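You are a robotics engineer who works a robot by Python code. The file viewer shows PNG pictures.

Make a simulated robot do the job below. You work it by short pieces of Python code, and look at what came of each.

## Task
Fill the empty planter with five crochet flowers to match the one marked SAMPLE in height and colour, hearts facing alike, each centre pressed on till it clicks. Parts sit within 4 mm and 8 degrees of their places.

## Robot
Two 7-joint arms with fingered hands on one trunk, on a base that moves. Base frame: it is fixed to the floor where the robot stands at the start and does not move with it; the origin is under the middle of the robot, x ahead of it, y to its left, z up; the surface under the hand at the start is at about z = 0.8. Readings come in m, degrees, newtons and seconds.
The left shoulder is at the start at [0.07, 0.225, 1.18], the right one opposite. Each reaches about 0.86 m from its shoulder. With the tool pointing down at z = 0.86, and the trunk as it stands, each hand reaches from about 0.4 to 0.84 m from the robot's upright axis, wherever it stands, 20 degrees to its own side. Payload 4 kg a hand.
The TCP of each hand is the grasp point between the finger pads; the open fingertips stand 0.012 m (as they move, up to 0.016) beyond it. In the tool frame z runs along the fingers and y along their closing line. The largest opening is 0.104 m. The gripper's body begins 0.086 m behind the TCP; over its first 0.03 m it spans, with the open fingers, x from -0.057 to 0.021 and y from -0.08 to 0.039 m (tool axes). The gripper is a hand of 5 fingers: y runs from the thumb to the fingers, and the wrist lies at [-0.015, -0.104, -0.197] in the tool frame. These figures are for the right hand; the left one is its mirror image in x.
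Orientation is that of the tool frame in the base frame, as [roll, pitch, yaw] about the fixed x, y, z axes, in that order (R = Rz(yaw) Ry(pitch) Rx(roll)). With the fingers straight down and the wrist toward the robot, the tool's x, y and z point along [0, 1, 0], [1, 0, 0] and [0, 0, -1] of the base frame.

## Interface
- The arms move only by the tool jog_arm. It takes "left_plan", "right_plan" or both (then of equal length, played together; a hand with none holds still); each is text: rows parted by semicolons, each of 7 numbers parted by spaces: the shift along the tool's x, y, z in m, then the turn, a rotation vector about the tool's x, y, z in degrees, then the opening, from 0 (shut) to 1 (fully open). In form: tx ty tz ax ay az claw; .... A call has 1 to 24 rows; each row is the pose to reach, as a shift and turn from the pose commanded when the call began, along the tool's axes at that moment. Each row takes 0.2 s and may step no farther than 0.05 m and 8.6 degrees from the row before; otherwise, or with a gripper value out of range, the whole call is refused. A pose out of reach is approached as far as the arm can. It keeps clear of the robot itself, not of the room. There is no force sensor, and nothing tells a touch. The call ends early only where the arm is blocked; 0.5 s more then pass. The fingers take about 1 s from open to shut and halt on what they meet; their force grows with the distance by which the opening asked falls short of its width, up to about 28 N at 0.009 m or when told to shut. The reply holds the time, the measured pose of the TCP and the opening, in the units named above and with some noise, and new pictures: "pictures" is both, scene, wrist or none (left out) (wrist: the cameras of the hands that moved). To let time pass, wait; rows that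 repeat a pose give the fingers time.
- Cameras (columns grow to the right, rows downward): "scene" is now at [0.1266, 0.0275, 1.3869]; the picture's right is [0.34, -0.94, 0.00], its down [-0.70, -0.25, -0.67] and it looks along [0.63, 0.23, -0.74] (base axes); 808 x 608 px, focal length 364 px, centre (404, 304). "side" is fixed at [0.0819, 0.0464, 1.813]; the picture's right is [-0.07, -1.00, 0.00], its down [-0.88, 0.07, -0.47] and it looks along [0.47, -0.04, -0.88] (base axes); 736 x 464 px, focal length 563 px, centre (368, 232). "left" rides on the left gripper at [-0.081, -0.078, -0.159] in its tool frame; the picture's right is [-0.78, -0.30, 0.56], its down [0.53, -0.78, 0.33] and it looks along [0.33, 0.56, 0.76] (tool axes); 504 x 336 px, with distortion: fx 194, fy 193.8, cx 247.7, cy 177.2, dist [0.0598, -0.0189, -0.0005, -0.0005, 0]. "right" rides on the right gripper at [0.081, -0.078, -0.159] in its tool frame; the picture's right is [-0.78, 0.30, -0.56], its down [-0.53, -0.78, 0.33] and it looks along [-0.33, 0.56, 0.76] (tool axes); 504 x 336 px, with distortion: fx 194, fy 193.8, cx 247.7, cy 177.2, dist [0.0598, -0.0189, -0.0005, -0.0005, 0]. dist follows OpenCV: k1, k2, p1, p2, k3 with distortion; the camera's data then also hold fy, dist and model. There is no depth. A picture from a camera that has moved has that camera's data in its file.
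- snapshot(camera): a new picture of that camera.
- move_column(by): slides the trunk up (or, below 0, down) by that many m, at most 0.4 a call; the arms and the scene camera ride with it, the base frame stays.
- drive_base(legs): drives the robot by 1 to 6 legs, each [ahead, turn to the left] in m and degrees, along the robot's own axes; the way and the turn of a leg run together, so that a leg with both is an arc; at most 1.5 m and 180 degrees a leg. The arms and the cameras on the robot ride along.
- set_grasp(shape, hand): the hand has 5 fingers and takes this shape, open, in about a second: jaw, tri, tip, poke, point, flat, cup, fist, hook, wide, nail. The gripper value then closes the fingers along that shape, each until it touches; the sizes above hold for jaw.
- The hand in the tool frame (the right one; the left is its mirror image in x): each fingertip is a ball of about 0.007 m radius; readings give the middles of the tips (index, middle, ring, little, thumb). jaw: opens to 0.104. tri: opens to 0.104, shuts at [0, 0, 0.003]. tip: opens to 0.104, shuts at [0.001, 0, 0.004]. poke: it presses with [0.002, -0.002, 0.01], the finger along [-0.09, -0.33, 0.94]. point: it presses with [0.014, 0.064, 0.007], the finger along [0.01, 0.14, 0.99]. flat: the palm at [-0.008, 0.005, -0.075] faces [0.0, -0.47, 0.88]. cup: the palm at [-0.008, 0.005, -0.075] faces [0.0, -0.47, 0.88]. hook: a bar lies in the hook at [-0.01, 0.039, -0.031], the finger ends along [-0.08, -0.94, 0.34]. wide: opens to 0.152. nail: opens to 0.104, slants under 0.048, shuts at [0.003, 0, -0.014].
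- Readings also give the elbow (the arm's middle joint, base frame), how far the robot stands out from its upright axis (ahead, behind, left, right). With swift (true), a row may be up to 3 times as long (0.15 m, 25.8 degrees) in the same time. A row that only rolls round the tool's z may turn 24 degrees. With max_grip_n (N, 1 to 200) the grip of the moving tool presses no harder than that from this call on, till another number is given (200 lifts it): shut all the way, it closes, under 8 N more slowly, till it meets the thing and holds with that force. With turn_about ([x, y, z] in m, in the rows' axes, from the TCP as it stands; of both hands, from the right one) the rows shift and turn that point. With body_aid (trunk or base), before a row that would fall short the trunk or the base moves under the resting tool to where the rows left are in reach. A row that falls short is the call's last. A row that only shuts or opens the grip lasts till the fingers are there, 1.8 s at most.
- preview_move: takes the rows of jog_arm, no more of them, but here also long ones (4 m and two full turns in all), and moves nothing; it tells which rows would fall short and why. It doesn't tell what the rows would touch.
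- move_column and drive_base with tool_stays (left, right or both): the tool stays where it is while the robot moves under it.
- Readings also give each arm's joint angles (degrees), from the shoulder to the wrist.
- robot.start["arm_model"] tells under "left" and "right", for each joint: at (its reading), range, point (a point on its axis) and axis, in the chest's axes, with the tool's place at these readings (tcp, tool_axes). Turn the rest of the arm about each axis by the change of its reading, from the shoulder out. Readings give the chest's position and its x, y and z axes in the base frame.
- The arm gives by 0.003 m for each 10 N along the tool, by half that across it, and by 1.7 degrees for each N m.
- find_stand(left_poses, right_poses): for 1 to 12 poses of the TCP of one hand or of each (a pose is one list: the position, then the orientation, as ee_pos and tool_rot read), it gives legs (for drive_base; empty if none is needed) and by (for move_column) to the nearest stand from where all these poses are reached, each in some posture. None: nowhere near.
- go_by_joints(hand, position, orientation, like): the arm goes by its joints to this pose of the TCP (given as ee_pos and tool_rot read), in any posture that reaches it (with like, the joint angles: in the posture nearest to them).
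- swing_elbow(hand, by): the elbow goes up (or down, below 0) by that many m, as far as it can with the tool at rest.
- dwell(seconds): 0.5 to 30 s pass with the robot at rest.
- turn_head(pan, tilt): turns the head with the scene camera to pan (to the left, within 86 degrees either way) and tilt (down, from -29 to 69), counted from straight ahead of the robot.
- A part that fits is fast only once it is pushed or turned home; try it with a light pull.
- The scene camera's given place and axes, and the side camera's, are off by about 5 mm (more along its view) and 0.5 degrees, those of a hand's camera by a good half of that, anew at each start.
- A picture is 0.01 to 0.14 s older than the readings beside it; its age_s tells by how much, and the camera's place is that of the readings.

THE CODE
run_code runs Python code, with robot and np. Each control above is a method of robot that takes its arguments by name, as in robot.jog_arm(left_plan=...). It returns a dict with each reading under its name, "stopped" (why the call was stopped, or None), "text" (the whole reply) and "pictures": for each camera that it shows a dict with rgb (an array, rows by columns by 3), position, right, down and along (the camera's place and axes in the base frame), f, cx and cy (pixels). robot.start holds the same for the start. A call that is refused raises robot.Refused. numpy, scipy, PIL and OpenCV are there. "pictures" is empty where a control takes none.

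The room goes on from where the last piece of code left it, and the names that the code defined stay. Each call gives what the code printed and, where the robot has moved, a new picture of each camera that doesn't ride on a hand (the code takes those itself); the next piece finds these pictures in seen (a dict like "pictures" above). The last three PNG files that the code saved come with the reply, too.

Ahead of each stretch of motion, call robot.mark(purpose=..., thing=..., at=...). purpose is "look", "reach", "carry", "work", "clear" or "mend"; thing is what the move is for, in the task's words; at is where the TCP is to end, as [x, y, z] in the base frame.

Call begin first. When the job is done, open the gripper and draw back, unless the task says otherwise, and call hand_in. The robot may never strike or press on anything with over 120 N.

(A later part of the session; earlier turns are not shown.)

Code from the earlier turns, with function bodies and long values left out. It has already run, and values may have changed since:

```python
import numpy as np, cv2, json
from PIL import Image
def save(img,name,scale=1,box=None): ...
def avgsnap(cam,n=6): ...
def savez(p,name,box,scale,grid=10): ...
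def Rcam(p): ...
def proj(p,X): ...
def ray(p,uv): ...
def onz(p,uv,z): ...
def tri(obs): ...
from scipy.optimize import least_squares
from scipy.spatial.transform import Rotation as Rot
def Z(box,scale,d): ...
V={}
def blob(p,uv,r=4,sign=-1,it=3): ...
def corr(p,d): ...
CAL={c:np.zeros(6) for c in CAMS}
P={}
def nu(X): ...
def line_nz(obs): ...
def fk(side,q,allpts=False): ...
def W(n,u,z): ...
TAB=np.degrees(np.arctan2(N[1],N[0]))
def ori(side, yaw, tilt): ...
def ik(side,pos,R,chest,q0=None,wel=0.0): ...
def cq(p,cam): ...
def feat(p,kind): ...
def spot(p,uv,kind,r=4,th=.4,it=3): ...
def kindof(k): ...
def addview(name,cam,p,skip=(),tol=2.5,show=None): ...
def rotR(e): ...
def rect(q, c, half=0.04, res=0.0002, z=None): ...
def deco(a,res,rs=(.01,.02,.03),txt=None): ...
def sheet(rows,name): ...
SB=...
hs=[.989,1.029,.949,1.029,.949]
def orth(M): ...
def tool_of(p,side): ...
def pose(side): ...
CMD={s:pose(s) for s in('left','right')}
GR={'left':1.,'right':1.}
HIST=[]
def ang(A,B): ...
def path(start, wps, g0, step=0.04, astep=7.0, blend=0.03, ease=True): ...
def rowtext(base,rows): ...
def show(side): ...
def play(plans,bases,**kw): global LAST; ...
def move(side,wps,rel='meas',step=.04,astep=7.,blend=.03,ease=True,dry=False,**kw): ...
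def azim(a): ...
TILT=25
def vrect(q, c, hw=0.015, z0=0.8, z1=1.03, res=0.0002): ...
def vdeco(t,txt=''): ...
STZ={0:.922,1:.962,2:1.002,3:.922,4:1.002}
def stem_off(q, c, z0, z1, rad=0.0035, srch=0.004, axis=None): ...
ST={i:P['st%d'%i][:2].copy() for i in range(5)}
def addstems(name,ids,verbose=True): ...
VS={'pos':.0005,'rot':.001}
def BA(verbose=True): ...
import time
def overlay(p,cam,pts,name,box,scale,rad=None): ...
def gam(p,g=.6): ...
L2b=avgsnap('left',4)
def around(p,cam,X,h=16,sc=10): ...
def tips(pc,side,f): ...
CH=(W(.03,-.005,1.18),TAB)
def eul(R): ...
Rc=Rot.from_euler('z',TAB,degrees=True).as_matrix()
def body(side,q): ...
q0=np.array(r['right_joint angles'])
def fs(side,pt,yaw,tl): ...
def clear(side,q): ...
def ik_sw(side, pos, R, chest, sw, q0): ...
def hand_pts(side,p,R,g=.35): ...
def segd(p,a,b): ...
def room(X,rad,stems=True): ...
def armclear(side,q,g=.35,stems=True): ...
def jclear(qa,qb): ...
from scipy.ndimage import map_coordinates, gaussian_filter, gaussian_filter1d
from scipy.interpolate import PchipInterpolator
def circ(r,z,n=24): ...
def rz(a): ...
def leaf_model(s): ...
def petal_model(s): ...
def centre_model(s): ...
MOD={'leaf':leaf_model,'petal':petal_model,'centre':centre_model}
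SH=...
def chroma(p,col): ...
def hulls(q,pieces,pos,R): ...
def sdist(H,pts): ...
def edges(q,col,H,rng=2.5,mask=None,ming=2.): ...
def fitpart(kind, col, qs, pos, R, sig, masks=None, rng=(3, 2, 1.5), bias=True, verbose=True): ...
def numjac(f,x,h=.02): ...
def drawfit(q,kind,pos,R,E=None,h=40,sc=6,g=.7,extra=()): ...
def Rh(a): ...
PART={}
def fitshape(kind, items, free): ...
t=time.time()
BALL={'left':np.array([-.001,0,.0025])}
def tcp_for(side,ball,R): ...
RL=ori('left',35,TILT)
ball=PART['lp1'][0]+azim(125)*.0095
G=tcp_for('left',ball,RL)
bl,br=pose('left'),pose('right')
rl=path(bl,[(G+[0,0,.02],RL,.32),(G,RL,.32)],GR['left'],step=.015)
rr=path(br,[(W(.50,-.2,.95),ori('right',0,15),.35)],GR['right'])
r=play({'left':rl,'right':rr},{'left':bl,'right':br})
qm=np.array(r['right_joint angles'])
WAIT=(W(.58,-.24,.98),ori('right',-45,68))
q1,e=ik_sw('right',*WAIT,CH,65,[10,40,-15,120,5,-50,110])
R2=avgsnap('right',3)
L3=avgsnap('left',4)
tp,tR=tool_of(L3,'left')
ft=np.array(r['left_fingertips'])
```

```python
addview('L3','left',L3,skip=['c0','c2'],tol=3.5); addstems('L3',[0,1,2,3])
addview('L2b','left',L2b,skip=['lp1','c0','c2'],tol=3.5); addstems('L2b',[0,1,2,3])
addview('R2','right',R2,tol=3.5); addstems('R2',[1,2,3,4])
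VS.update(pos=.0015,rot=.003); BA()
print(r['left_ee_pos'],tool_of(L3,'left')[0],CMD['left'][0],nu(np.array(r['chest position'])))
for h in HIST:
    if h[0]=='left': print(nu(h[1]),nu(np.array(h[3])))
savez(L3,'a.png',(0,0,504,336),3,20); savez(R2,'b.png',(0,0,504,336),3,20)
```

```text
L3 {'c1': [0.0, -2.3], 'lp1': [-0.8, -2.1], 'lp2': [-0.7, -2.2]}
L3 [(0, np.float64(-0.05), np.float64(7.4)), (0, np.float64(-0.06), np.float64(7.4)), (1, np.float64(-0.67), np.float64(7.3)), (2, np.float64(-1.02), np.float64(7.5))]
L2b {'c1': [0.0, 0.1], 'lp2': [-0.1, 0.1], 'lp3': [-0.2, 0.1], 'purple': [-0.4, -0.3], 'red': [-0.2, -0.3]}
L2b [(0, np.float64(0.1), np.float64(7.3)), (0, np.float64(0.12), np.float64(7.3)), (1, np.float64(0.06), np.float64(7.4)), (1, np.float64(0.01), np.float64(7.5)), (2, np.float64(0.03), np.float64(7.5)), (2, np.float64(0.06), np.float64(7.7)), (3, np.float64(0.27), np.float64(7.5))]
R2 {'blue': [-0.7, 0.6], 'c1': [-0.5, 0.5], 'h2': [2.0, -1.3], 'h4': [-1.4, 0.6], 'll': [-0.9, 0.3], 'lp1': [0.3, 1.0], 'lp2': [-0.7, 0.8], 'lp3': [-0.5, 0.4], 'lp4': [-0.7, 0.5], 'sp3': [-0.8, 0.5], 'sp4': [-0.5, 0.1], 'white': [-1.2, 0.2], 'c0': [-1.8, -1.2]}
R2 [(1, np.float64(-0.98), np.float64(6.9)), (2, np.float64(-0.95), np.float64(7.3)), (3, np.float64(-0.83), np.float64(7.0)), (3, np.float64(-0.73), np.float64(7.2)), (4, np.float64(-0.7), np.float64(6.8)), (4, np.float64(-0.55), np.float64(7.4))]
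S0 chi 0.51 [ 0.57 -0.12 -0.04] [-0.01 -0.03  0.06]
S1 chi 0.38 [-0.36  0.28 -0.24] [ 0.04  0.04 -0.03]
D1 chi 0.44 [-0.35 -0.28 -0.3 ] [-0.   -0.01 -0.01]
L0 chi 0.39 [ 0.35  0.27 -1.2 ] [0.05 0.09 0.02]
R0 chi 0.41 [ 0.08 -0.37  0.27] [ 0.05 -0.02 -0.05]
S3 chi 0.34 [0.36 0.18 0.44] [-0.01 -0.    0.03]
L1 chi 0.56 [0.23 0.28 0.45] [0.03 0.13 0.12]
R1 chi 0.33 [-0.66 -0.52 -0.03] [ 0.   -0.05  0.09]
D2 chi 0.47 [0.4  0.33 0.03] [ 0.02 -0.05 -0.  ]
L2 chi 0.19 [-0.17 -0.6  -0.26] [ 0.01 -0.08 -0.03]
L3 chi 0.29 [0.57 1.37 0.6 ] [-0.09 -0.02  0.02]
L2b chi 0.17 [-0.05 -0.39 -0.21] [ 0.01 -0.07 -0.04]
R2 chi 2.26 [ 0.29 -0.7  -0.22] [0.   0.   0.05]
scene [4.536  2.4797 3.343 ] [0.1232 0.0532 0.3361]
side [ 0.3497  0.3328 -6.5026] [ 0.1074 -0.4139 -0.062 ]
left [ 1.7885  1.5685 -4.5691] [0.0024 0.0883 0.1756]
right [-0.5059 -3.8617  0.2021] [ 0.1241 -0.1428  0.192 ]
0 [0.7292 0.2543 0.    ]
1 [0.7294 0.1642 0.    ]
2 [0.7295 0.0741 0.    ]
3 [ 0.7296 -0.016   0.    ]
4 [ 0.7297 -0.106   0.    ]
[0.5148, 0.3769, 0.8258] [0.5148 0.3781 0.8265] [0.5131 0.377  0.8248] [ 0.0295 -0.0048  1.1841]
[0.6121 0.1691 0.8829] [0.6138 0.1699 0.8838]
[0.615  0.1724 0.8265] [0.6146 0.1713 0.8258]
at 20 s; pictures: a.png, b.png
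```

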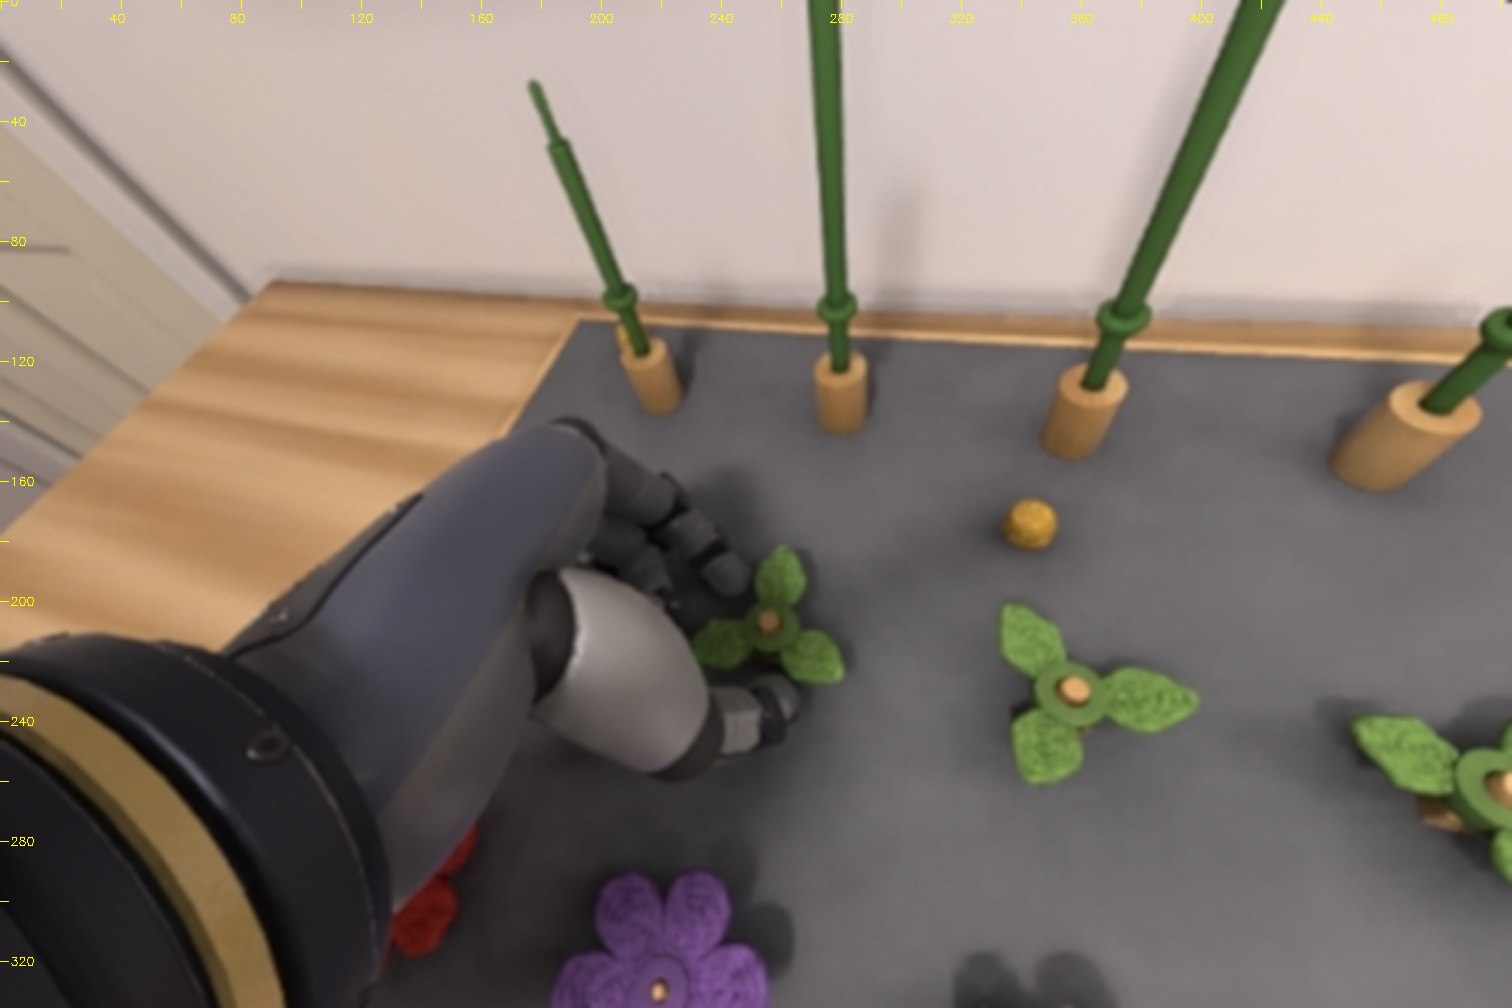

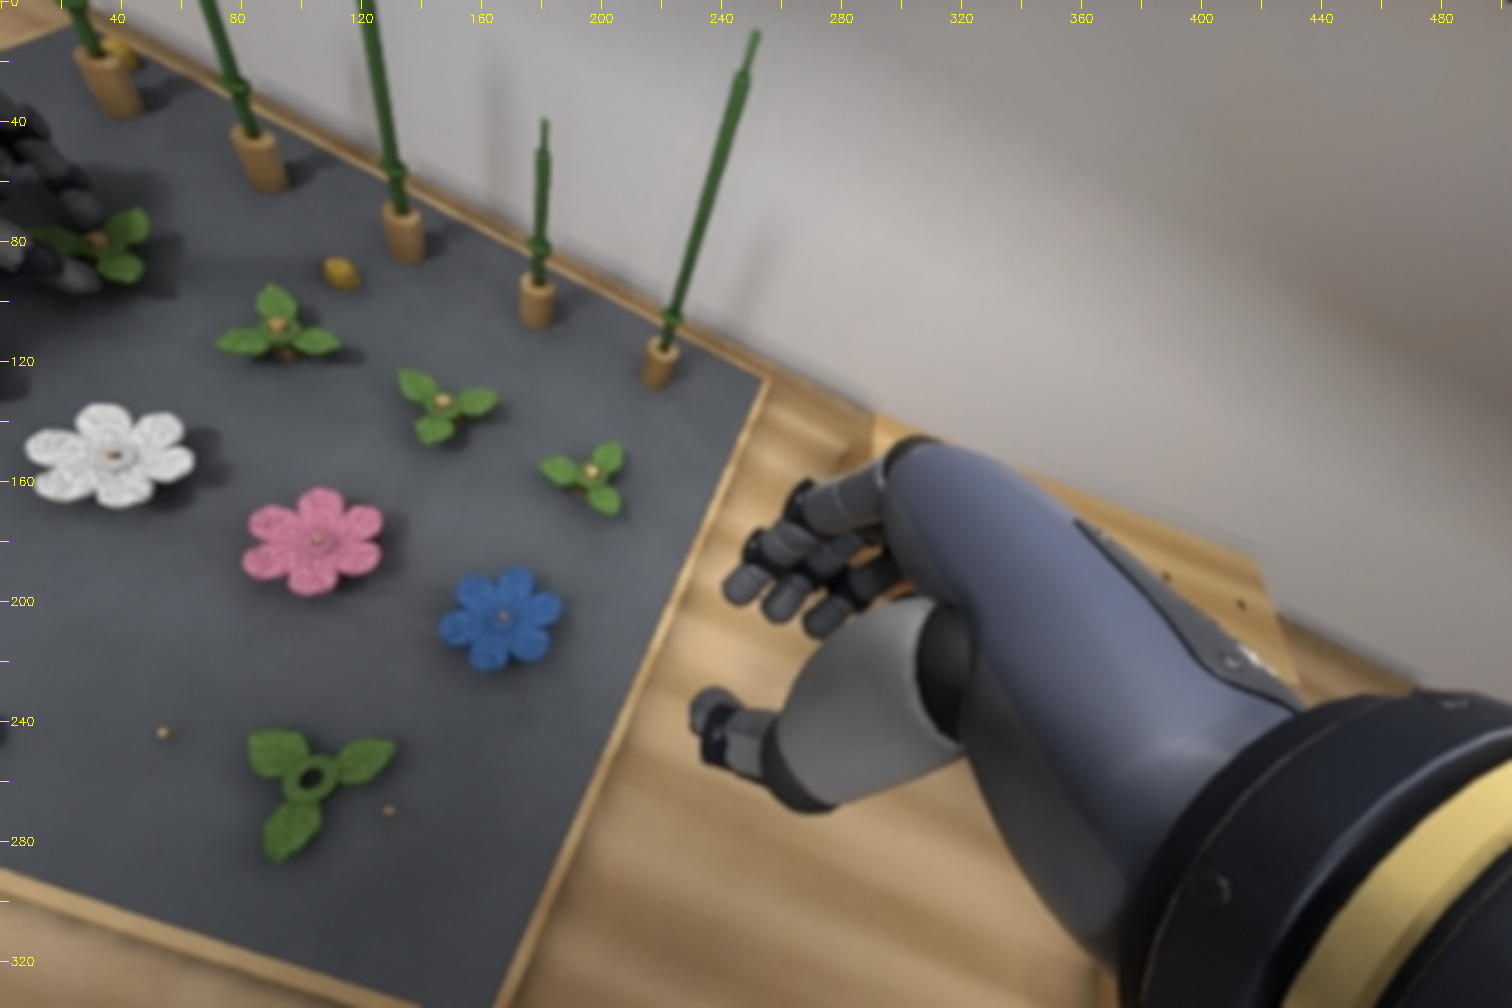

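```python
for k in('h2','h4','c0','lp1'): V['R2']['obs'].pop(k,None)
robot.mark(purpose='reach',thing='stem of the first flower (side grip, waiting place)',at=WAIT[0].tolist())
r=robot.go_by_joints(hand='right',position=WAIT[0].tolist(),orientation=eul(WAIT[1]),like=q1.tolist()); print(r['text'])
CMD['right']=WAIT
r=robot.set_grasp(shape='tri',hand='right'); GR['right']=1.; print(r['right_fingertips'],show('right'),show('left'))
R3=avgsnap('right',4); L3b=avgsnap('left',4); S5=avgsnap('scene',3)
savez(R3,'b.png',(0,0,504,336),3,20)
```

```text
time: 25.6
left_ee_pos: [0.5148, 0.3769, 0.826]
left_tool_rot: [-180.0, 24.9, 145.9]
left_finger_gap: 0.0339
left_shape: tip
left_fingertips: [[0.0004, 0.0242, 0.004], [0.0085, -0.0036, -0.0465], [0.0249, -0.0073, -0.0547], [0.0368, -0.0081, -0.0619], [-0.0012, -0.0248, 0.0027]]
left_joint angles: [25.1, 31.1, -36.6, 105.8, 9.2, -75.1, 84.5]
left_elbow: [0.0889, 0.4398, 0.9325]
right_ee_pos: [0.6291, -0.0199, 0.9791]
right_tool_rot: [179.7, -68.0, 65.8]
right_finger_gap: 0.0372
right_shape: jaw
right_fingertips: [[0.0061, 0.0249, 0.0037], [-0.0107, 0.0239, 0.0028], [-0.0268, 0.0262, -0.0001], [-0.0425, 0.028, -0.0116], [0.0004, -0.026, 0.0035]]
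right_joint angles: [13.1, 62.4, -32.4, 128.0, -3.3, -46.6, 143.3]
right_elbow: [0.3268, -0.429, 1.029]
trunk travel left (down, up): [-0.679, 0.261]
robot x, y, heading: [0.0299, 0.0075, 20.7]
stands out: [0.623, 0.27, 0.464, 0.592]
chest position: [0.0293, 0.0058, 1.1843]
chest axes: [[0.9361, 0.3518, -0.0002], [-0.3518, 0.9361, 0.0001], [0.0002, 0.0, 1.0]]
head pan, tilt: [-4.1, 42.1]
[[0.0084, 0.0558, 0.0039], [-0.0092, 0.058, 0.0043], [-0.025, -0.0082, -0.0501], [-0.037, -0.0082, -0.0573], [0.0002, -0.0589, 0.002]] right nuz [ 0.5807 -0.2407  0.9808] yaw -45.1  err vs cmd mm [ 0.7 -0.7  0.8] deg 0.24 left nuz [0.6151 0.1723 0.8268] yaw 35.1  err vs cmd mm [2.1 0.3 1.9] deg 0.20
at 28 s; pictures: scene, side, b.png
```

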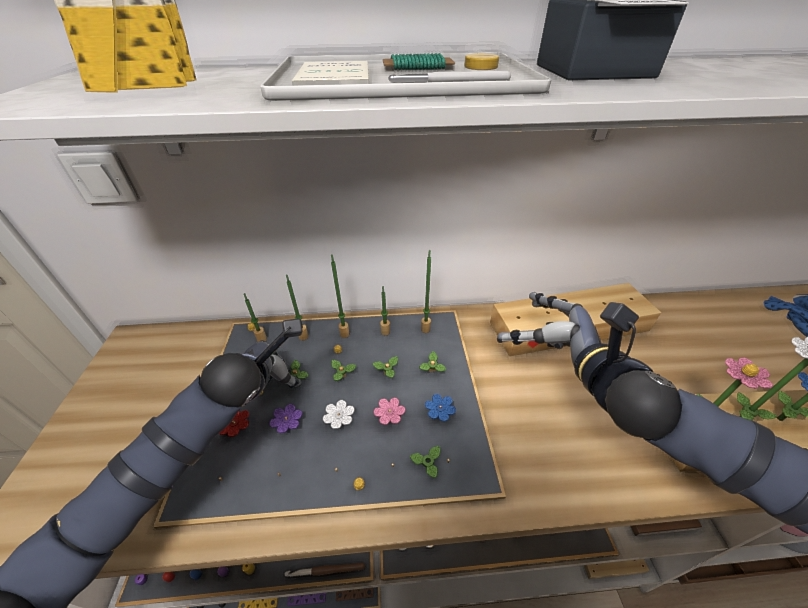

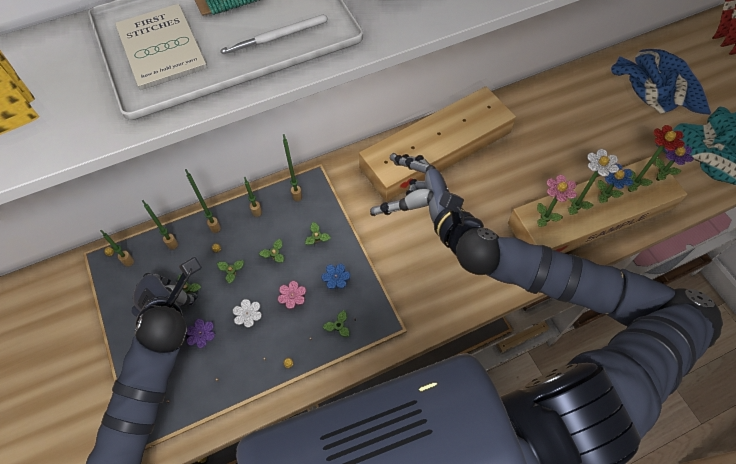

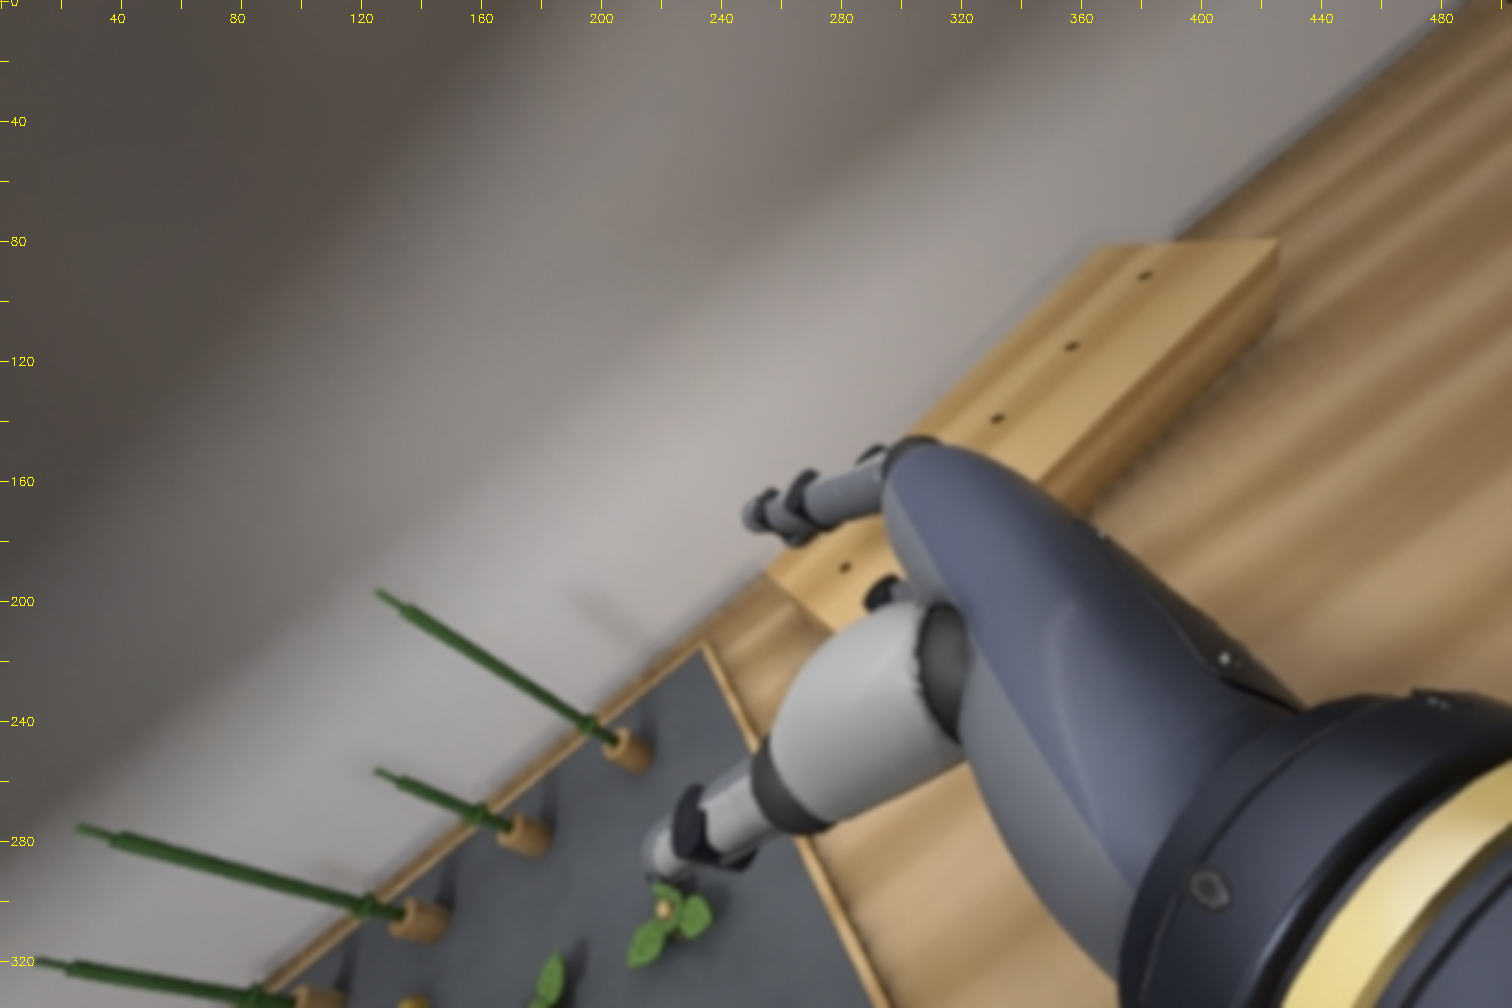

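```python
addview('R3','right',R3,skip=['h1','c0','c1','c2','ll','blue','pink','sp4','sp3'],tol=3); addstems('R3',[1,2,3,4])
addview('S5','scene',S5,skip=['c0','c2','lp1','red','h0','h1','h2','h3','h4'],tol=2); addstems('S5',[2,3,4])
D3=avgsnap('side',4); addview('D3','side',D3,skip=['c2','lp1','red','h0','h1'],tol=2); addstems('D3',[0,1,2,3,4])
VS.update(pos=.0009,rot=.0012); BA()
for k,v in P.items(): print(k,nu(v),end='; ')
```

```text
R3 {'h0': [-0.1, -1.0], 'h2': [0.0, -0.8], 'h3': [-0.4, -0.9], 'h4': [-0.0, -0.9], 'lp4': [-0.3, -0.8]}
R3 [(1, np.float64(0.5), np.float64(7.1)), (2, np.float64(0.63), np.float64(7.0)), (2, np.float64(0.92), np.float64(7.4)), (3, np.float64(0.86), np.float64(7.0)), (3, np.float64(0.89), np.float64(7.2)), (4, np.float64(1.03), np.float64(6.7)), (4, np.float64(1.23), np.float64(7.2))]
S5 {'blue': [-0.0, -0.1], 'c1': [-0.2, 0.0], 'c4': [-0.1, 0.1], 'll': [-0.6, 1.1], 'lp2': [-0.1, -0.2], 'lp3': [-0.1, -0.2], 'lp4': [-0.1, -0.2], 'purple': [-0.2, 0.4], 'sp0': [-0.6, -0.2], 'sp1': [-0.4, 0.2], 'sp2': [-0.2, 0.1], 'sp3': [-0.2, -0.1], 'sp4': [-0.0, -0.1], 'white': [0.4, -0.3]}
S5 [(2, np.float64(-0.4), np.float64(7.5)), (2, np.float64(-0.28), np.float64(7.6)), (3, np.float64(-0.17), np.float64(7.9)), (3, np.float64(-0.01), np.float64(7.4)), (4, np.float64(-0.35), np.float64(7.8)), (4, np.float64(-0.28), np.float64(7.6))]
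D3 {'blue': [0.3, -0.0], 'c1': [0.3, -0.1], 'c4': [0.4, 0.2], 'h2': [0.3, 0.3], 'h3': [0.1, 0.0], 'h4': [0.4, 0.0], 'll': [0.3, 0.2], 'lp2': [0.3, 0.0], 'lp3': [0.3, 0.2], 'lp4': [0.3, 0.1], 'purple': [0.4, -0.1], 'sp0': [1.2, 0.3], 'sp1': [0.4, -0.0], 'sp2': [0.4, -0.0], 'sp3': [0.3, 0.2], 'white': [0.2, -0.0], 'c0': [1.2, 0.3]}
D3 [(0, np.float64(0.52), np.float64(7.8)), (0, np.float64(0.36), np.float64(8.1)), (1, np.float64(0.58), np.float64(7.7)), (1, np.float64(0.51), np.float64(7.5)), (2, np.float64(0.53), np.float64(7.8)), (2, np.float64(0.59), np.float64(7.5)), (3, np.float64(0.66), np.float64(7.8)), (3, np.float64(0.45), np.float64(7.8)), (4, np.float64(0.77), np.float64(7.8)), (4, np.float64(0.63), np.float64(7.7))]
S0 chi 0.51 [ 0.18 -0.01 -0.34] [-0.01 -0.01  0.03]
S1 chi 0.34 [-0.17 -0.15 -0.06] [ 0.01 -0.   -0.  ]
D1 chi 0.42 [-0.06 -0.05 -0.03] [-0.    0.   -0.01]
L0 chi 0.41 [ 0.13 -0.11 -0.83] [0.02 0.02 0.01]
R0 chi 0.42 [ 0.14 -0.12  0.39] [ 0.02 -0.01 -0.02]
S3 chi 0.32 [0.13 0.12 0.04] [-0.    0.01  0.01]
L1 chi 0.66 [0.24 0.32 0.31] [0.02 0.04 0.07]
R1 chi 0.32 [-0.43 -0.28 -0.17] [-0.02 -0.03  0.07]
D2 chi 0.37 [0.08 0.14 0.13] [ 0.01 -0.01 -0.01]
L2 chi 0.22 [-0.29 -0.62 -0.14] [ 0.   -0.03 -0.04]
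L3 chi 0.44 [0.51 1.38 0.51] [-0.03  0.    0.02]
L2b chi 0.2 [-0.14 -0.45 -0.11] [ 0.   -0.02 -0.05]
R2 chi 0.4 [ 0.47 -0.61 -0.24] [0.02 0.03 0.02]
R3 chi 0.27 [-0.13  0.48  0.03] [-0.   -0.01 -0.04]
S5 chi 0.63 [0.09 0.18 0.42] [ 0.    0.   -0.02]
D3 chi 0.47 [ 0.02 -0.1  -0.21] [-0.   -0.01  0.02]
scene [5.684  2.909  3.2598] [0.2083 0.046  0.386 ]
side [ 0.6843 -0.1707 -7.5145] [ 0.1346 -0.4184 -0.0379]
left [ 2.4861  1.4182 -5.3634] [0.1095 0.0998 0.1824]
right [ 0.1899 -3.2174  0.0768] [ 0.2419 -0.1143  0.2645]
0 [0.7297 0.2534 0.    ]
1 [0.7298 0.1633 0.    ]
2 [0.7298 0.0731 0.    ]
3 [ 0.7299 -0.017   0.    ]
4 [ 0.7301 -0.1071  0.    ]
blue [ 0.5197 -0.1074  0.8284]; c1 [0.6824 0.0848 0.8147]; c2 [0.589  0.2306 0.8146]; c3 [0.4752 0.3097 0.8146]; c4 [0.4038 0.0364 0.8146]; h0 [ 0.7002 -0.2995  0.8593]; h1 [ 0.7096 -0.367   0.8592]; h2 [ 0.719  -0.4344  0.8593]; h3 [ 0.7282 -0.5016  0.8593]; h4 [ 0.7381 -0.5691  0.8592]; ll [ 0.431  -0.0743  0.8153]; lp0 [0.6189 0.2533 0.8284]; lp1 [0.6192 0.1632 0.8289]; lp2 [0.6193 0.0731 0.8289]; lp3 [ 0.6195 -0.0171  0.8288]; lp4 [ 0.6194 -0.1071  0.8289]; m1 [ 0.783  -0.1806  0.8059]; m2 [ 0.3767 -0.1812  0.8054]; m3 [0.3742 0.3259 0.81  ]; pink [ 0.5192 -0.0166  0.8275]; purple [0.5193 0.163  0.8282]; red [0.5193 0.2532 0.8274]; sp0 [0.4285 0.2526 0.8142]; sp1 [0.429  0.1631 0.8142]; sp2 [0.4293 0.073  0.8142]; sp3 [ 0.4293 -0.0171  0.8141]; sp4 [ 0.4297 -0.1075  0.8142]; st1 [0.7289 0.1636 0.9797]; st2 [0.7295 0.0739 1.0192]; st3 [ 0.7301 -0.016   0.939 ]; st4 [ 0.7293 -0.106   1.0197]; white [0.5203 0.0726 0.825 ]; c0 [0.7665 0.2825 0.8146]; st0 [0.7286 0.2533 0.9397];
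at 30 s; pictures: none, as the robot has not moved
```

```python
_chroma=chroma
def chroma(p,col):
    c=p.setdefault('_c',{})
    if c.get('id')!=id(p['rgb']): c.clear(); c['id']=id(p['rgb'])
    if col not in c:
        a=p['rgb'].astype(float)
        c[col]=(a[...,0]-a[...,2]) if col=='wood' else (a[...,1]-.6*a[...,0]-.4*a[...,2]-.15*a.mean(2)) if col=='stem' else -a.mean(2)/2 if col=='dark' else _chroma(p,col)
    return c[col]
def edges3(q,col,H,rng=2.5,mask=None,ming=2.):
    C=gaussian_filter(chroma(q,col),.4); pts=[];ns=[]
    for h,e,n,L in H:
        cs=np.r_[0,np.cumsum(L)]
        if cs[-1]>3000: continue
        t=np.arange(0,cs[-1],1.); j=np.searchsorted(cs,t,side='right')-1
        pts.append(h[j]+e[j]*((t-cs[j])/L[j])[:,None]); ns.append(n[j])
    z=np.zeros((0,2))
    if not pts: return z,z,z
    pts=np.concatenate(pts); ns=np.concatenate(ns); Hh,Ww=C.shape
    k=(pts[:,0]>4)&(pts[:,1]>4)&(pts[:,0]<Ww-5)&(pts[:,1]<Hh-5); pts,ns=pts[k],ns[k]
    if not len(pts): return z,z,z
    k=(sdist(H,pts)>-.05)&(sdist(H,pts+ns*2)>1.5); pts,ns=pts[k],ns[k]
    if mask is not None and len(pts): k=~mask(pts); pts,ns=pts[k],ns[k]
    if not len(pts): return z,z,z
    t=np.arange(-rng-1,rng+1.01,.1); S=pts[:,None]+ns[:,None]*t[None,:,None]
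    pr=map_coordinates(C,[S[...,1],S[...,0]],order=3,mode='nearest'); g=-gaussian_filter1d(pr,4,axis=1,order=1,mode='nearest')*10
    j=np.argmax(g[:,10:-10],1)+10; gm=g[np.arange(len(g)),j]; k=(j>10)&(j<len(t)-11)&(gm>max(ming,.35*np.percentile(gm,70)))
    return pts[k],ns[k],(pts+ns*t[j][:,None])[k]
def edges(q,col,H,rng=2.5,mask=None,ming=2.): return edges3(q,col,H,rng,mask,ming)[2]
def holder_model(s): r,h=s/1000; return [np.r_[circ(r,0),circ(r,-h)]]
MOD['holder']=holder_model; SH['holder']=np.array([10.5,30.])
def stem_model(s):
    L,r,rt,lt,rc,zc,hc=s/1000   # origin at the foot
    return [np.r_[circ(r,.034),circ(r,L)],np.r_[circ(rt,L),circ(rt,L+lt-rt),circ(rt*.7,L+lt-.3*rt),circ(rt*.2,L+lt)],np.r_[circ(rc,zc),circ(rc,zc-hc)]]
for i in range(5):
    MOD['stem%d'%i]=stem_model; SH['stem%d'%i]=np.array([(STZ[i]-.806)*1000,3.65,1.9,17.5,7,60,3]); PART['stem%d'%i]=(np.r_[ST[i],.806],Rh(0)); PART['ho%d'%i]=(np.r_[ST[i],.836],Rh(0))
t=time.time()
fitshape('holder',[('ho0','wood',['L3','L1','R1','S3']),('ho1','wood',['L3','L2b','R1','R2','L1']),('ho2','wood',['L3','L2b','R2','R3','L1']),('ho3','wood',['L3','L2b','R2','R3','R0']),('ho4','wood',['L1','R2','R3','R0','L0'])],[0,1])
fitshape('leaf',[('lp1','green',['L1','R1','S3','L3']),('lp2','green',['L2b','L3','R2','L0']),('lp3','green',['L2b','L1','R0','R2','L0']),('lp4','green',['R0','S3','L0','R2','R3'])],[0,1,2,3,4,5,6,7,8,9])
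fitshape('petal',[('red','red',['L1','L0','S3']),('purple','purple',['L2b','L1','S3','L0']),('white','white',['L1','R1','R2','L0']),('pink','pink',['R2','S3','L0','R0']),('blue','blue',['R2','S3','L0','R0'])],[0,1,2,4,5])
fitshape('centre',[('c1','yellow',['L2b','L3','R2','S3','S1','L0']),('c2','yellow',['L1','S3','L0','S1']),('c3','yellow',['L1','S3','S0','D2']),('c4','yellow',['L0','R1','S3','S1'])],[0,1,2,3])
print(time.time()-t)
sheet([[vdeco(vrect(V[n]['q'],np.r_[ST[i],0],.012,STZ[i]-.015,STZ[i]+.025,.0001),n+' %d'%i) for n,i in(('L2b',1),('L2b',0),('L3',0),('R2',4),('R2',3),('R3',2))]],'a.png')
```

```text
holder [10.0687 29.337 ] 0.1913828001149604
ho0 [0.7296 0.2535 0.8375] 1.6
ho1 [0.7296 0.1633 0.8375] -1.4
ho2 [0.7296 0.073  0.8375] -1.7
ho3 [ 0.7293 -0.0169  0.8375] 5.5
ho4 [ 0.7299 -0.1071  0.8375] 4.8
leaf [ 9.291   4.6357  7.3265 30.0786  7.396   9.165   7.3481  4.4109 -3.0656  0.2115 -0.0004] 0.22056559309074628
lp1 [0.6194 0.1632 0.8255] 5.0
lp2 [0.6194 0.0731 0.8255] 39.9
lp3 [ 0.6195 -0.0171  0.8255] 75.1
lp4 [ 0.6194 -0.1073  0.8255] -9.9
petal [27.7272  8.3565  8.8687  2.      0.2218  1.4605] 0.15892523700296493
red [0.5188 0.2527 0.8258] 13.4
purple [0.5191 0.1634 0.8258] -10.0
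white [0.5198 0.0726 0.8258] -10.0
pink [ 0.5194 -0.0165  0.8258] 30.6
blue [ 0.5195 -0.1072  0.8258] 10.0
centre [ 7.7904 12.3278  7.556   2.1357] 0.15563599225396896
c1 [0.6829 0.085  0.8092] -0.7
c2 [0.5897 0.2308 0.8092] 1.0
c3 [0.4756 0.3099 0.8092] -0.3
c4 [0.4042 0.0365 0.8092] -0.1
39.676453590393066
Traceback (most recent call last):
  File "code32", line 43, in <module>
    sheet([[vdeco(vrect(V[n]['q'],np.r_[ST[i],0],.012,STZ[i]-.015,STZ[i]+.025,.0001),n+' %d'%i) for n,i in(('L2b',1),('L2b',0),('L3',0),('R2',4),('R2',3),('R3',2))]],'a.png')
    ~~~~~^^^^^^^^^^^^^^^^^^^^^^^^^^^^^^^^^^^^^^^^^^^^^^^^^^^^^^^^^^^^^^^^^^^^^^^^^^^^^^^^^^^^^^^^^^^^^^^^^^^^^^^^^^^^^^^^^^^^^^^^^^^^^^^^^^^^^^^^^^^^^^^^^^^^^^^^^^^^^^^^^^^^^
  File "code14", line 16, in sheet
    def sheet(rows,name): Image.fromarray(np.vstack([np.hstack(r) for r in rows])).save(name)
                                                     ~~~~~~~~~^^^
ValueError: all the input array dimensions except for the concatenation axis must match exactly, but along dimension 0, the array at index 0 has size 401 and the array at index 3 has size 400
at 30 s; pictures: none, as the robot has not moved
```

```python
def sheet(rows,name):
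    def hs_(r):
        H=max(a.shape[0] for a in r); return np.hstack([np.pad(a,((0,H-a.shape[0]),(0,0),(0,0))) for a in r])
    rr=[hs_(r) for r in rows]; Wd=max(a.shape[1] for a in rr)
    Image.fromarray(np.vstack([np.pad(a,((0,0),(0,Wd-a.shape[1]),(0,0))) for a in rr])).save(name)
KIND={**{'ho%d'%i:('holder','wood') for i in range(5)},**{'stem%d'%i:('stem%d'%i,'green') for i in range(5)},**{'lp%d'%i:('leaf','green') for i in range(1,5)},**{c:('petal',c) for c in('red','purple','white','pink','blue')},**{'c%d'%i:('centre','yellow') for i in range(1,5)}}
LM=set(KIND)
HANDPOLY={'left':np.array([(0,205),(75,208),(135,160),(165,137),(195,135),(230,152),(256,185),(256,205),(272,225),(270,250),(235,263),(180,245),(132,305),(130,336),(0,336)],np.float32)}
HANDPOLY['right']=np.array([(504,225),(430,228),(360,168),(315,140),(290,142),(245,165),(236,195),(226,235),(228,258),(270,282),(322,262),(370,310),(372,336),(504,336)],np.float32)
def polymask(poly): return lambda pts:np.array([cv2.pointPolygonTest(poly,(float(a),float(b)),False)>=0 for a,b in pts],bool)
def locate(p,cam,skip=(),verbose=True,sp=.001,sr=.0015,d0=None):
    q0=cq(p,cam); x=np.zeros(6) if d0 is None else d0.copy(); mk=polymask(HANDPOLY[cam]) if cam in HANDPOLY else None; chroma(q0,'green')
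    for rg in(3.5,1.8,1.2):
        q=corr(q0,x); Xs=[];Ns=[];Es=[];Wt=[];used={};ids=[]
        for k in sorted(LM):
            if k in skip: continue
            kind,col=KIND[k]; pos,R=PART[k]; pcs=MOD[kind](SH[kind]); allp=np.concatenate(pcs)@R.T+pos
            c=(allp-q['position'])@Rcam(q).T
            if c[:,2].min()<.03 or np.hypot(c[:,0]/c[:,2],c[:,1]/c[:,2]).min()>1.45: continue
            if kind[:4]=='stem':
                L=SH[kind][0]/1000; zs=np.linspace(.07,L,5); ok=[z for z in zs if np.hypot(*((lambda c:c[:2]/c[2])(Rcam(q)@(pos+R[:,2]*z-q['position']))))<1.5]
                if len(ok)<2: continue
                pcs=[np.r_[circ(.00365,ok[0]),circ(.00365,ok[-1])]]
            elif np.hypot(c[:,0]/c[:,2],c[:,1]/c[:,2]).max()>1.7: continue
            a,n,e=edges3(q,col,hulls(q,pcs,pos,R),rg,mk)
            if kind[:4]=='stem' and len(a):
                ax=proj(q,pos+R[:,2]*ok[-1])-proj(q,pos+R[:,2]*ok[0]); ax/=np.linalg.norm(ax); kk=np.abs(n@ax)<.2; a,n,e=a[kk],n[kk],e[kk]
            if len(a)<12: continue
            rays=np.array([ray(q,u) for u in a])
            if kind[:4]=='stem': d=(pos-q['position'])[:2]; tt=(rays[:,:2]@d)/(rays[:,:2]**2).sum(1)
            else: tt=rays@(allp.mean(0)-q['position']) if kind in('holder','centre') else (pos[2]-q['position'][2])/rays[:,2]
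            Xs.append(q['position']+rays*tt[:,None]); Ns.append(n); Es.append(e); Wt.append(np.full(len(a),min(1,(40/len(a))**.5))); ids.append(np.full(len(a),len(used))); used[k]=len(a)
        if not Xs: print('no landmarks'); return q0
        X,n,e,w,ids=map(np.concatenate,(Xs,Ns,Es,Wt,ids))
        def f(y): return np.r_[y[:3]/(sp*1000),y[3:6]/(sr*1000),y[6:]/.3,w*(((proj(corr(q0,y[:6]/1000),X)-e)*n).sum(1)+y[6:][ids])/.4]
        s=least_squares(f,np.r_[x*1000,np.zeros(len(used))],jac=lambda y:numjac(f,y),loss='cauchy',max_nfev=15); x=s.x[:6]/1000
    q=corr(q0,x); q['d']=x; q['cam']=cam
    if verbose: print('locate',cam,(x[:3]*1000).round(2),np.degrees(x[3:]).round(2),'res %.2f'%(np.median(np.abs(s.fun[6+len(used):]/w))*.4*1.48),list(used))
    return q
def uncorr(q,d):
    o=dict(q); R=Rot.from_rotvec(d[3:6]).as_matrix()@Rcam(q); o['right'],o['down'],o['along']=R; o['position']=q['position']-R.T@d[:3]; return o
def tool_true(q,side): return tool_of(uncorr(q,CAL[side]),side)
for n in('L2b','L3','R2','R3','L1'):
    t=time.time(); q=locate(V[n]['p'],V[n]['cam']); print(n,'BA',(V[n]['dv'][:3]*1000).round(2),np.degrees(V[n]['dv'][3:]).round(2),time.time()-t)
Q=locate(L3b,'left'); print(nu(tool_true(Q,'left')[0]),nu(CMD['left'][0]))
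sheet([[vdeco(vrect(V[n]['q'],np.r_[ST[i],0],.012,STZ[i]-.015,STZ[i]+.025,.0001),n+' %d'%i) for n,i in(('L2b',1),('L2b',0),('L3',0),('R2',4),('R2',3),('R3',2))]],'a.png')
```

```text
locate left [-0.09 -1.35  0.1 ] [-0.19 -0.03 -0.  ] res 0.21 ['c1', 'ho0', 'ho1', 'ho2', 'ho3', 'lp1', 'lp2', 'lp3', 'purple', 'red', 'stem0', 'stem1', 'stem2', 'stem3', 'white']
L2b BA [-0.14 -0.45 -0.11] [ 0.   -0.02 -0.05] 1.6695280075073242
locate left [0.59 0.73 0.72] [-0.23  0.03 -0.02] res 0.24 ['c1', 'ho0', 'ho1', 'ho2', 'ho3', 'lp1', 'lp2', 'lp3', 'purple', 'red', 'stem0', 'stem1', 'stem2']
L3 BA [0.51 1.38 0.51] [-0.03  0.    0.02] 1.2800586223602295
locate right [ 0.63 -0.58  0.06] [ 0.02 -0.    0.05] res 0.23 ['blue', 'c1', 'ho0', 'ho1', 'ho2', 'ho3', 'ho4', 'lp1', 'lp2', 'lp3', 'lp4', 'pink', 'stem1', 'stem2', 'stem3', 'stem4', 'white']
R2 BA [ 0.47 -0.61 -0.24] [0.02 0.03 0.02] 1.1020474433898926
locate right [ 0.06  0.61 -0.24] [-0.    0.05  0.07] res 0.21 ['ho1', 'ho2', 'ho3', 'ho4', 'lp3', 'lp4', 'stem1', 'stem2', 'stem3', 'stem4']
R3 BA [-0.13  0.48  0.03] [-0.   -0.01 -0.04] 0.6561341285705566
locate left [-0.88 -0.05  1.52] [-0.06  0.23  0.06] res 0.18 ['c1', 'c2', 'c3', 'ho0', 'ho1', 'ho2', 'ho3', 'ho4', 'lp1', 'lp2', 'lp3', 'purple', 'red', 'stem0', 'stem1', 'stem2', 'stem3', 'stem4', 'white']
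L1 BA [0.24 0.32 0.31] [0.02 0.04 0.07] 1.1971206665039062
locate left [0.51 0.58 0.72] [-0.25  0.03 -0.02] res 0.26 ['c1', 'ho0', 'ho1', 'ho2', 'ho3', 'lp1', 'lp2', 'lp3', 'purple', 'red', 'stem0', 'stem1', 'stem2']
[0.6143 0.1717 0.8254] [0.613  0.172  0.8248]
at 30 s; pictures: a.png
```

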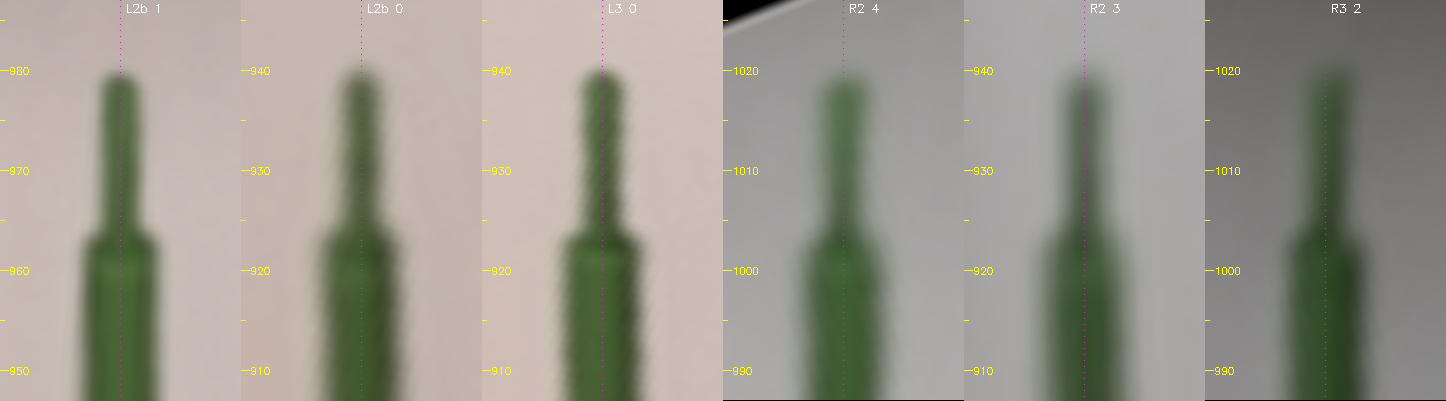

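```python
def irls(fd,prior,x,it=8,c=1.2,h=.02):
    for i in range(it):
        r0=fd(x); J=numjac(fd,x,h); w=1/(1+(r0/c)**2); A=J.T@(J*w[:,None])+np.diag(1/prior**2)
        dx=-np.linalg.solve(A,J.T@(w*r0)+x/prior**2); x=x+dx
        if np.abs(dx).max()<.005: break
    return x,np.linalg.inv(A),fd(x)
def locate(p,cam,skip=(),verbose=True,sp=.001,sr=.0007):
    q0=cq(p,cam); x=np.zeros(6); mk=polymask(HANDPOLY[cam]) if cam in HANDPOLY else None; chroma(q0,'green')
    for rg in(3.5,1.8,1.2):
        q=corr(q0,x); Xs=[];Ns=[];Es=[];used={};ids=[]
        for k in sorted(LM):
            if k in skip: continue
            kind,col=KIND[k]; pos,R=PART[k]; pcs=MOD[kind](SH[kind]); allp=np.concatenate(pcs)@R.T+pos
            c=(allp-q['position'])@Rcam(q).T
            if c[:,2].min()<.03 or np.hypot(c[:,0]/c[:,2],c[:,1]/c[:,2]).min()>1.45: continue
            if kind[:4]=='stem':
                L=SH[kind][0]/1000; zs=np.linspace(.07,L,5); ok=[z for z in zs if np.hypot(*((lambda c:c[:2]/c[2])(Rcam(q)@(pos+R[:,2]*z-q['position']))))<1.5]
                if len(ok)<2: continue
                pcs=[np.r_[circ(.00365,ok[0]),circ(.00365,ok[-1])]]
            elif np.hypot(c[:,0]/c[:,2],c[:,1]/c[:,2]).max()>1.7: continue
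            a,n,e=edges3(q,col,hulls(q,pcs,pos,R),rg,mk)
            if kind[:4]=='stem' and len(a):
                ax=proj(q,pos+R[:,2]*ok[-1])-proj(q,pos+R[:,2]*ok[0]); ax/=np.linalg.norm(ax); kk=np.abs(n@ax)<.2; a,n,e=a[kk],n[kk],e[kk]
            if len(a)<12: continue
            rays=np.array([ray(q,u) for u in a])
            if kind[:4]=='stem': d=(pos-q['position'])[:2]; tt=(rays[:,:2]@d)/(rays[:,:2]**2).sum(1)
            else: tt=rays@(allp.mean(0)-q['position']) if kind in('holder','centre') else (pos[2]-q['position'][2])/rays[:,2]
            Xs.append(q['position']+rays*tt[:,None]); Ns.append(n); Es.append(e); ids.append(np.full(len(a),len(used))); used[k]=len(a)
        if not Xs: print('no landmarks'); q0['d']=x; q0['cam']=cam; return q0
        X,n,e,ids=map(np.concatenate,(Xs,Ns,Es,ids)); m=len(used)
        # each landmark may be off by a little on its own
        def f(y): o=y[6:].reshape(m,3)[ids]; return (((proj(corr(q0,y[:6]/1000),X)-e+o[:,:2])*n).sum(1)+o[:,2])/.45
        pr=np.r_[[sp*1000]*3,[sr*1000]*3,np.concatenate([[.35,.35,.3] if k[:2]=='ho' else [.15,.15,.3] for k in used])]
        y,C,res=irls(f,pr,np.r_[x*1000,np.zeros(3*m)],it=5); x=y[:6]/1000
    q=corr(q0,x); q['d']=x; q['cam']=cam
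    if verbose: print('locate',cam,(x[:3]*1000).round(2),np.degrees(x[3:]).round(2),'sd',np.sqrt(np.diag(C))[:3].round(2),'res %.2f'%(np.median(np.abs(res))*.45*1.48),' '.join(used))
    return q
def fitpart(kind,col,qs,pos,R,sig,masks=None,rng=(3,2,1.3),verbose=True,bsig=.2,pcs=None):
    pieces=MOD[kind](SH[kind]) if pcs is None else pcs; x=np.zeros(6+len(qs)); sig=np.array(sig,float)
    def ps(x): return pos+x[:3]/1000,Rot.from_rotvec(np.radians(x[3:6])).as_matrix()@R
    sg=np.r_[sig[:3]*1000,sig[3:],[bsig]*len(qs)]
    for rg in rng:
        E=[edges(q,col,hulls(q,pieces,*ps(x)),rg,masks[i] if masks else None) for i,q in enumerate(qs)]
        def f(x): return np.concatenate([(sdist(hulls(q,pieces,*ps(x)),e)-x[6+i])/.5 for i,(q,e) in enumerate(zip(qs,E)) if len(e)])
        x,C,res=irls(f,sg,x,c=1.2 if rg<2.5 else 3)
    p2,R2=ps(x)
    if verbose: print(kind,'nuz',nu(p2),'head %.1f'%(np.degrees(np.arctan2(R2[1,0],R2[0,0]))-TAB),'axis',nu(R2[:,2]).round(3),'n',[len(e) for e in E],'rms %.2f'%(np.median(np.abs(res))*.5*1.48),'sd',np.sqrt(np.diag(C))[:6].round(2),'bias',x[6:].round(2))
    return p2,R2,E
for n in('L2b','L3','L1'): q=locate(V[n]['p'],V[n]['cam']); print(n,'BA',(V[n]['dv'][:3]*1000).round(2))
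NOW={}
def look(side,n=3,**kw):
    q=locate(avgsnap(side,n),side,**kw); NOW[side]=tool_true(q,side); 
    print('  ',side,'true tcp',nu(NOW[side][0]),'minus cmd',(nu(NOW[side][0]-CMD[side][0])*1000).round(1),'deg %.2f'%ang(NOW[side][1],CMD[side][1])); return q
def go(side,wps,step=.04,astep=7.,blend=.03,ease=True,base=None,**kw):
    b=base or NOW[side]; rows=path(b,wps,GR[side],step,astep,blend,ease); r=play({side:rows},{side:b},**kw); NOW[side]=CMD[side]; return r
def rows_go(side,rows,base=None,**kw):
    r=play({side:list(rows)},{side:base or NOW[side]},**kw); NOW[side]=CMD[side]; return r
Q=look('left')
ball=PART['lp1'][0]+azim(125)*.0095; ball[2]=.823; G=tcp_for('left',ball,RL); print('aim',nu(G))
robot.mark(purpose='reach',thing='leaf ring for the medium stem',at=G.tolist())
r=rows_go('left',[(G,RL,.27),(G,RL,0.)],max_grip_n=6); print(r['left_fingertips'])
Q=look('left',skip=['lp1'])
def fmask(q,side,ft,tool=None,grow=1.5):
    tp,tR=tool or tool_true(q,side); sx=1 if side=='left' else -1; caps=[]
    for a,b,rad in((ft[0],ft[0]+[-.002*sx,.016,-.03],.0075),(ft[4],ft[4]+[0,-.016,-.018],.0095),(ft[4]+[0,-.016,-.018],np.array([0,-.042,-.05]),.011),(np.array([0,-.042,-.045]),np.array([.005*sx,-.04,-.075]),.0175)):
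        for t in np.linspace(0,1,6):
            X=tp+tR@(a+(b-a)*t+[-.001*sx,0,-.001]); caps.append((proj(q,X),rad*q['f']/((X-q['position'])@q['along'])+grow))
    return lambda pts:np.any([np.linalg.norm(pts-c,axis=1)<rr for c,rr in caps],0)
ft=np.array(r['left_fingertips'])
pp,RR,E=fitpart('leaf','green',[Q],*PART['lp1'],[.002,.002,.001,5,5,8],masks=[fmask(Q,'left',ft)])
sheet([[drawfit(Q,None,pp,RR,h=40,sc=9),drawfit(Q,'leaf',pp,RR,E[0],h=40,sc=9)]],'a.png')
```

```text
locate left [-0.28 -0.75 -0.05] [-0.05 -0.01 -0.04] sd [0.11 0.16 0.13] res 0.19 c1 ho0 ho1 ho2 ho3 lp1 lp2 lp3 purple red stem0 stem1 stem2 stem3 white
L2b BA [-0.14 -0.45 -0.11]
locate left [0.62 1.27 0.6 ] [-0.07  0.   -0.04] sd [0.1  0.13 0.1 ] res 0.21 c1 ho0 ho1 ho2 ho3 lp1 lp2 lp3 purple red stem0 stem1 stem2
L3 BA [0.51 1.38 0.51]
locate left [0.22 0.5  0.25] [0.   0.03 0.03] sd [0.3  0.33 0.35] res 0.17 c1 c2 c3 ho0 ho1 ho2 ho3 ho4 lp1 lp2 lp3 purple red stem0 stem1 stem2 stem3 stem4 white
L1 BA [0.24 0.32 0.31]
locate left [0.53 1.14 0.58] [-0.07 -0.   -0.05] sd [0.1  0.13 0.1 ] res 0.21 c1 ho0 ho1 ho2 ho3 lp1 lp2 lp3 purple red stem0 stem1 stem2
   left true tcp [0.6142 0.1717 0.8255] minus cmd [ 1.2 -0.3  0.6] deg 0.19
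aim [0.6129 0.1726 0.8248]
left nuz [0.6135 0.175  0.8258] yaw 35.1  err vs cmd mm [0.6 2.4 1. ] deg 0.32 gap 0.0095 q [24.6, 31.4, -36.3, 105.9, 9.6, -74.6, 84.5] elbow [0.2355 0.3803 0.9315] t 33.8 rows 2
[[-0.0007, 0.0088, 0.0039], [0.009, -0.0037, -0.0491], [0.0245, -0.0066, -0.0574], [0.0355, -0.0081, -0.0644], [-0.0002, -0.0145, 0.0034]]
locate left [1.44 1.26 0.77] [-0.06  0.02 -0.04] sd [0.11 0.13 0.1 ] res 0.19 c1 ho0 ho1 ho2 ho3 lp2 lp3 purple red stem0 stem1 stem2
   left true tcp [0.6131 0.1735 0.8243] minus cmd [ 0.2  0.9 -0.6] deg 0.38
leaf nuz [0.6195 0.1624 0.8254] head 0.1 axis [ 0.013 -0.013  1.   ] n [113] rms 0.20 sd [0.24 0.27 0.81 0.97 0.72 0.26] bias [0.11]
at 34 s; pictures: scene, side, a.png
```

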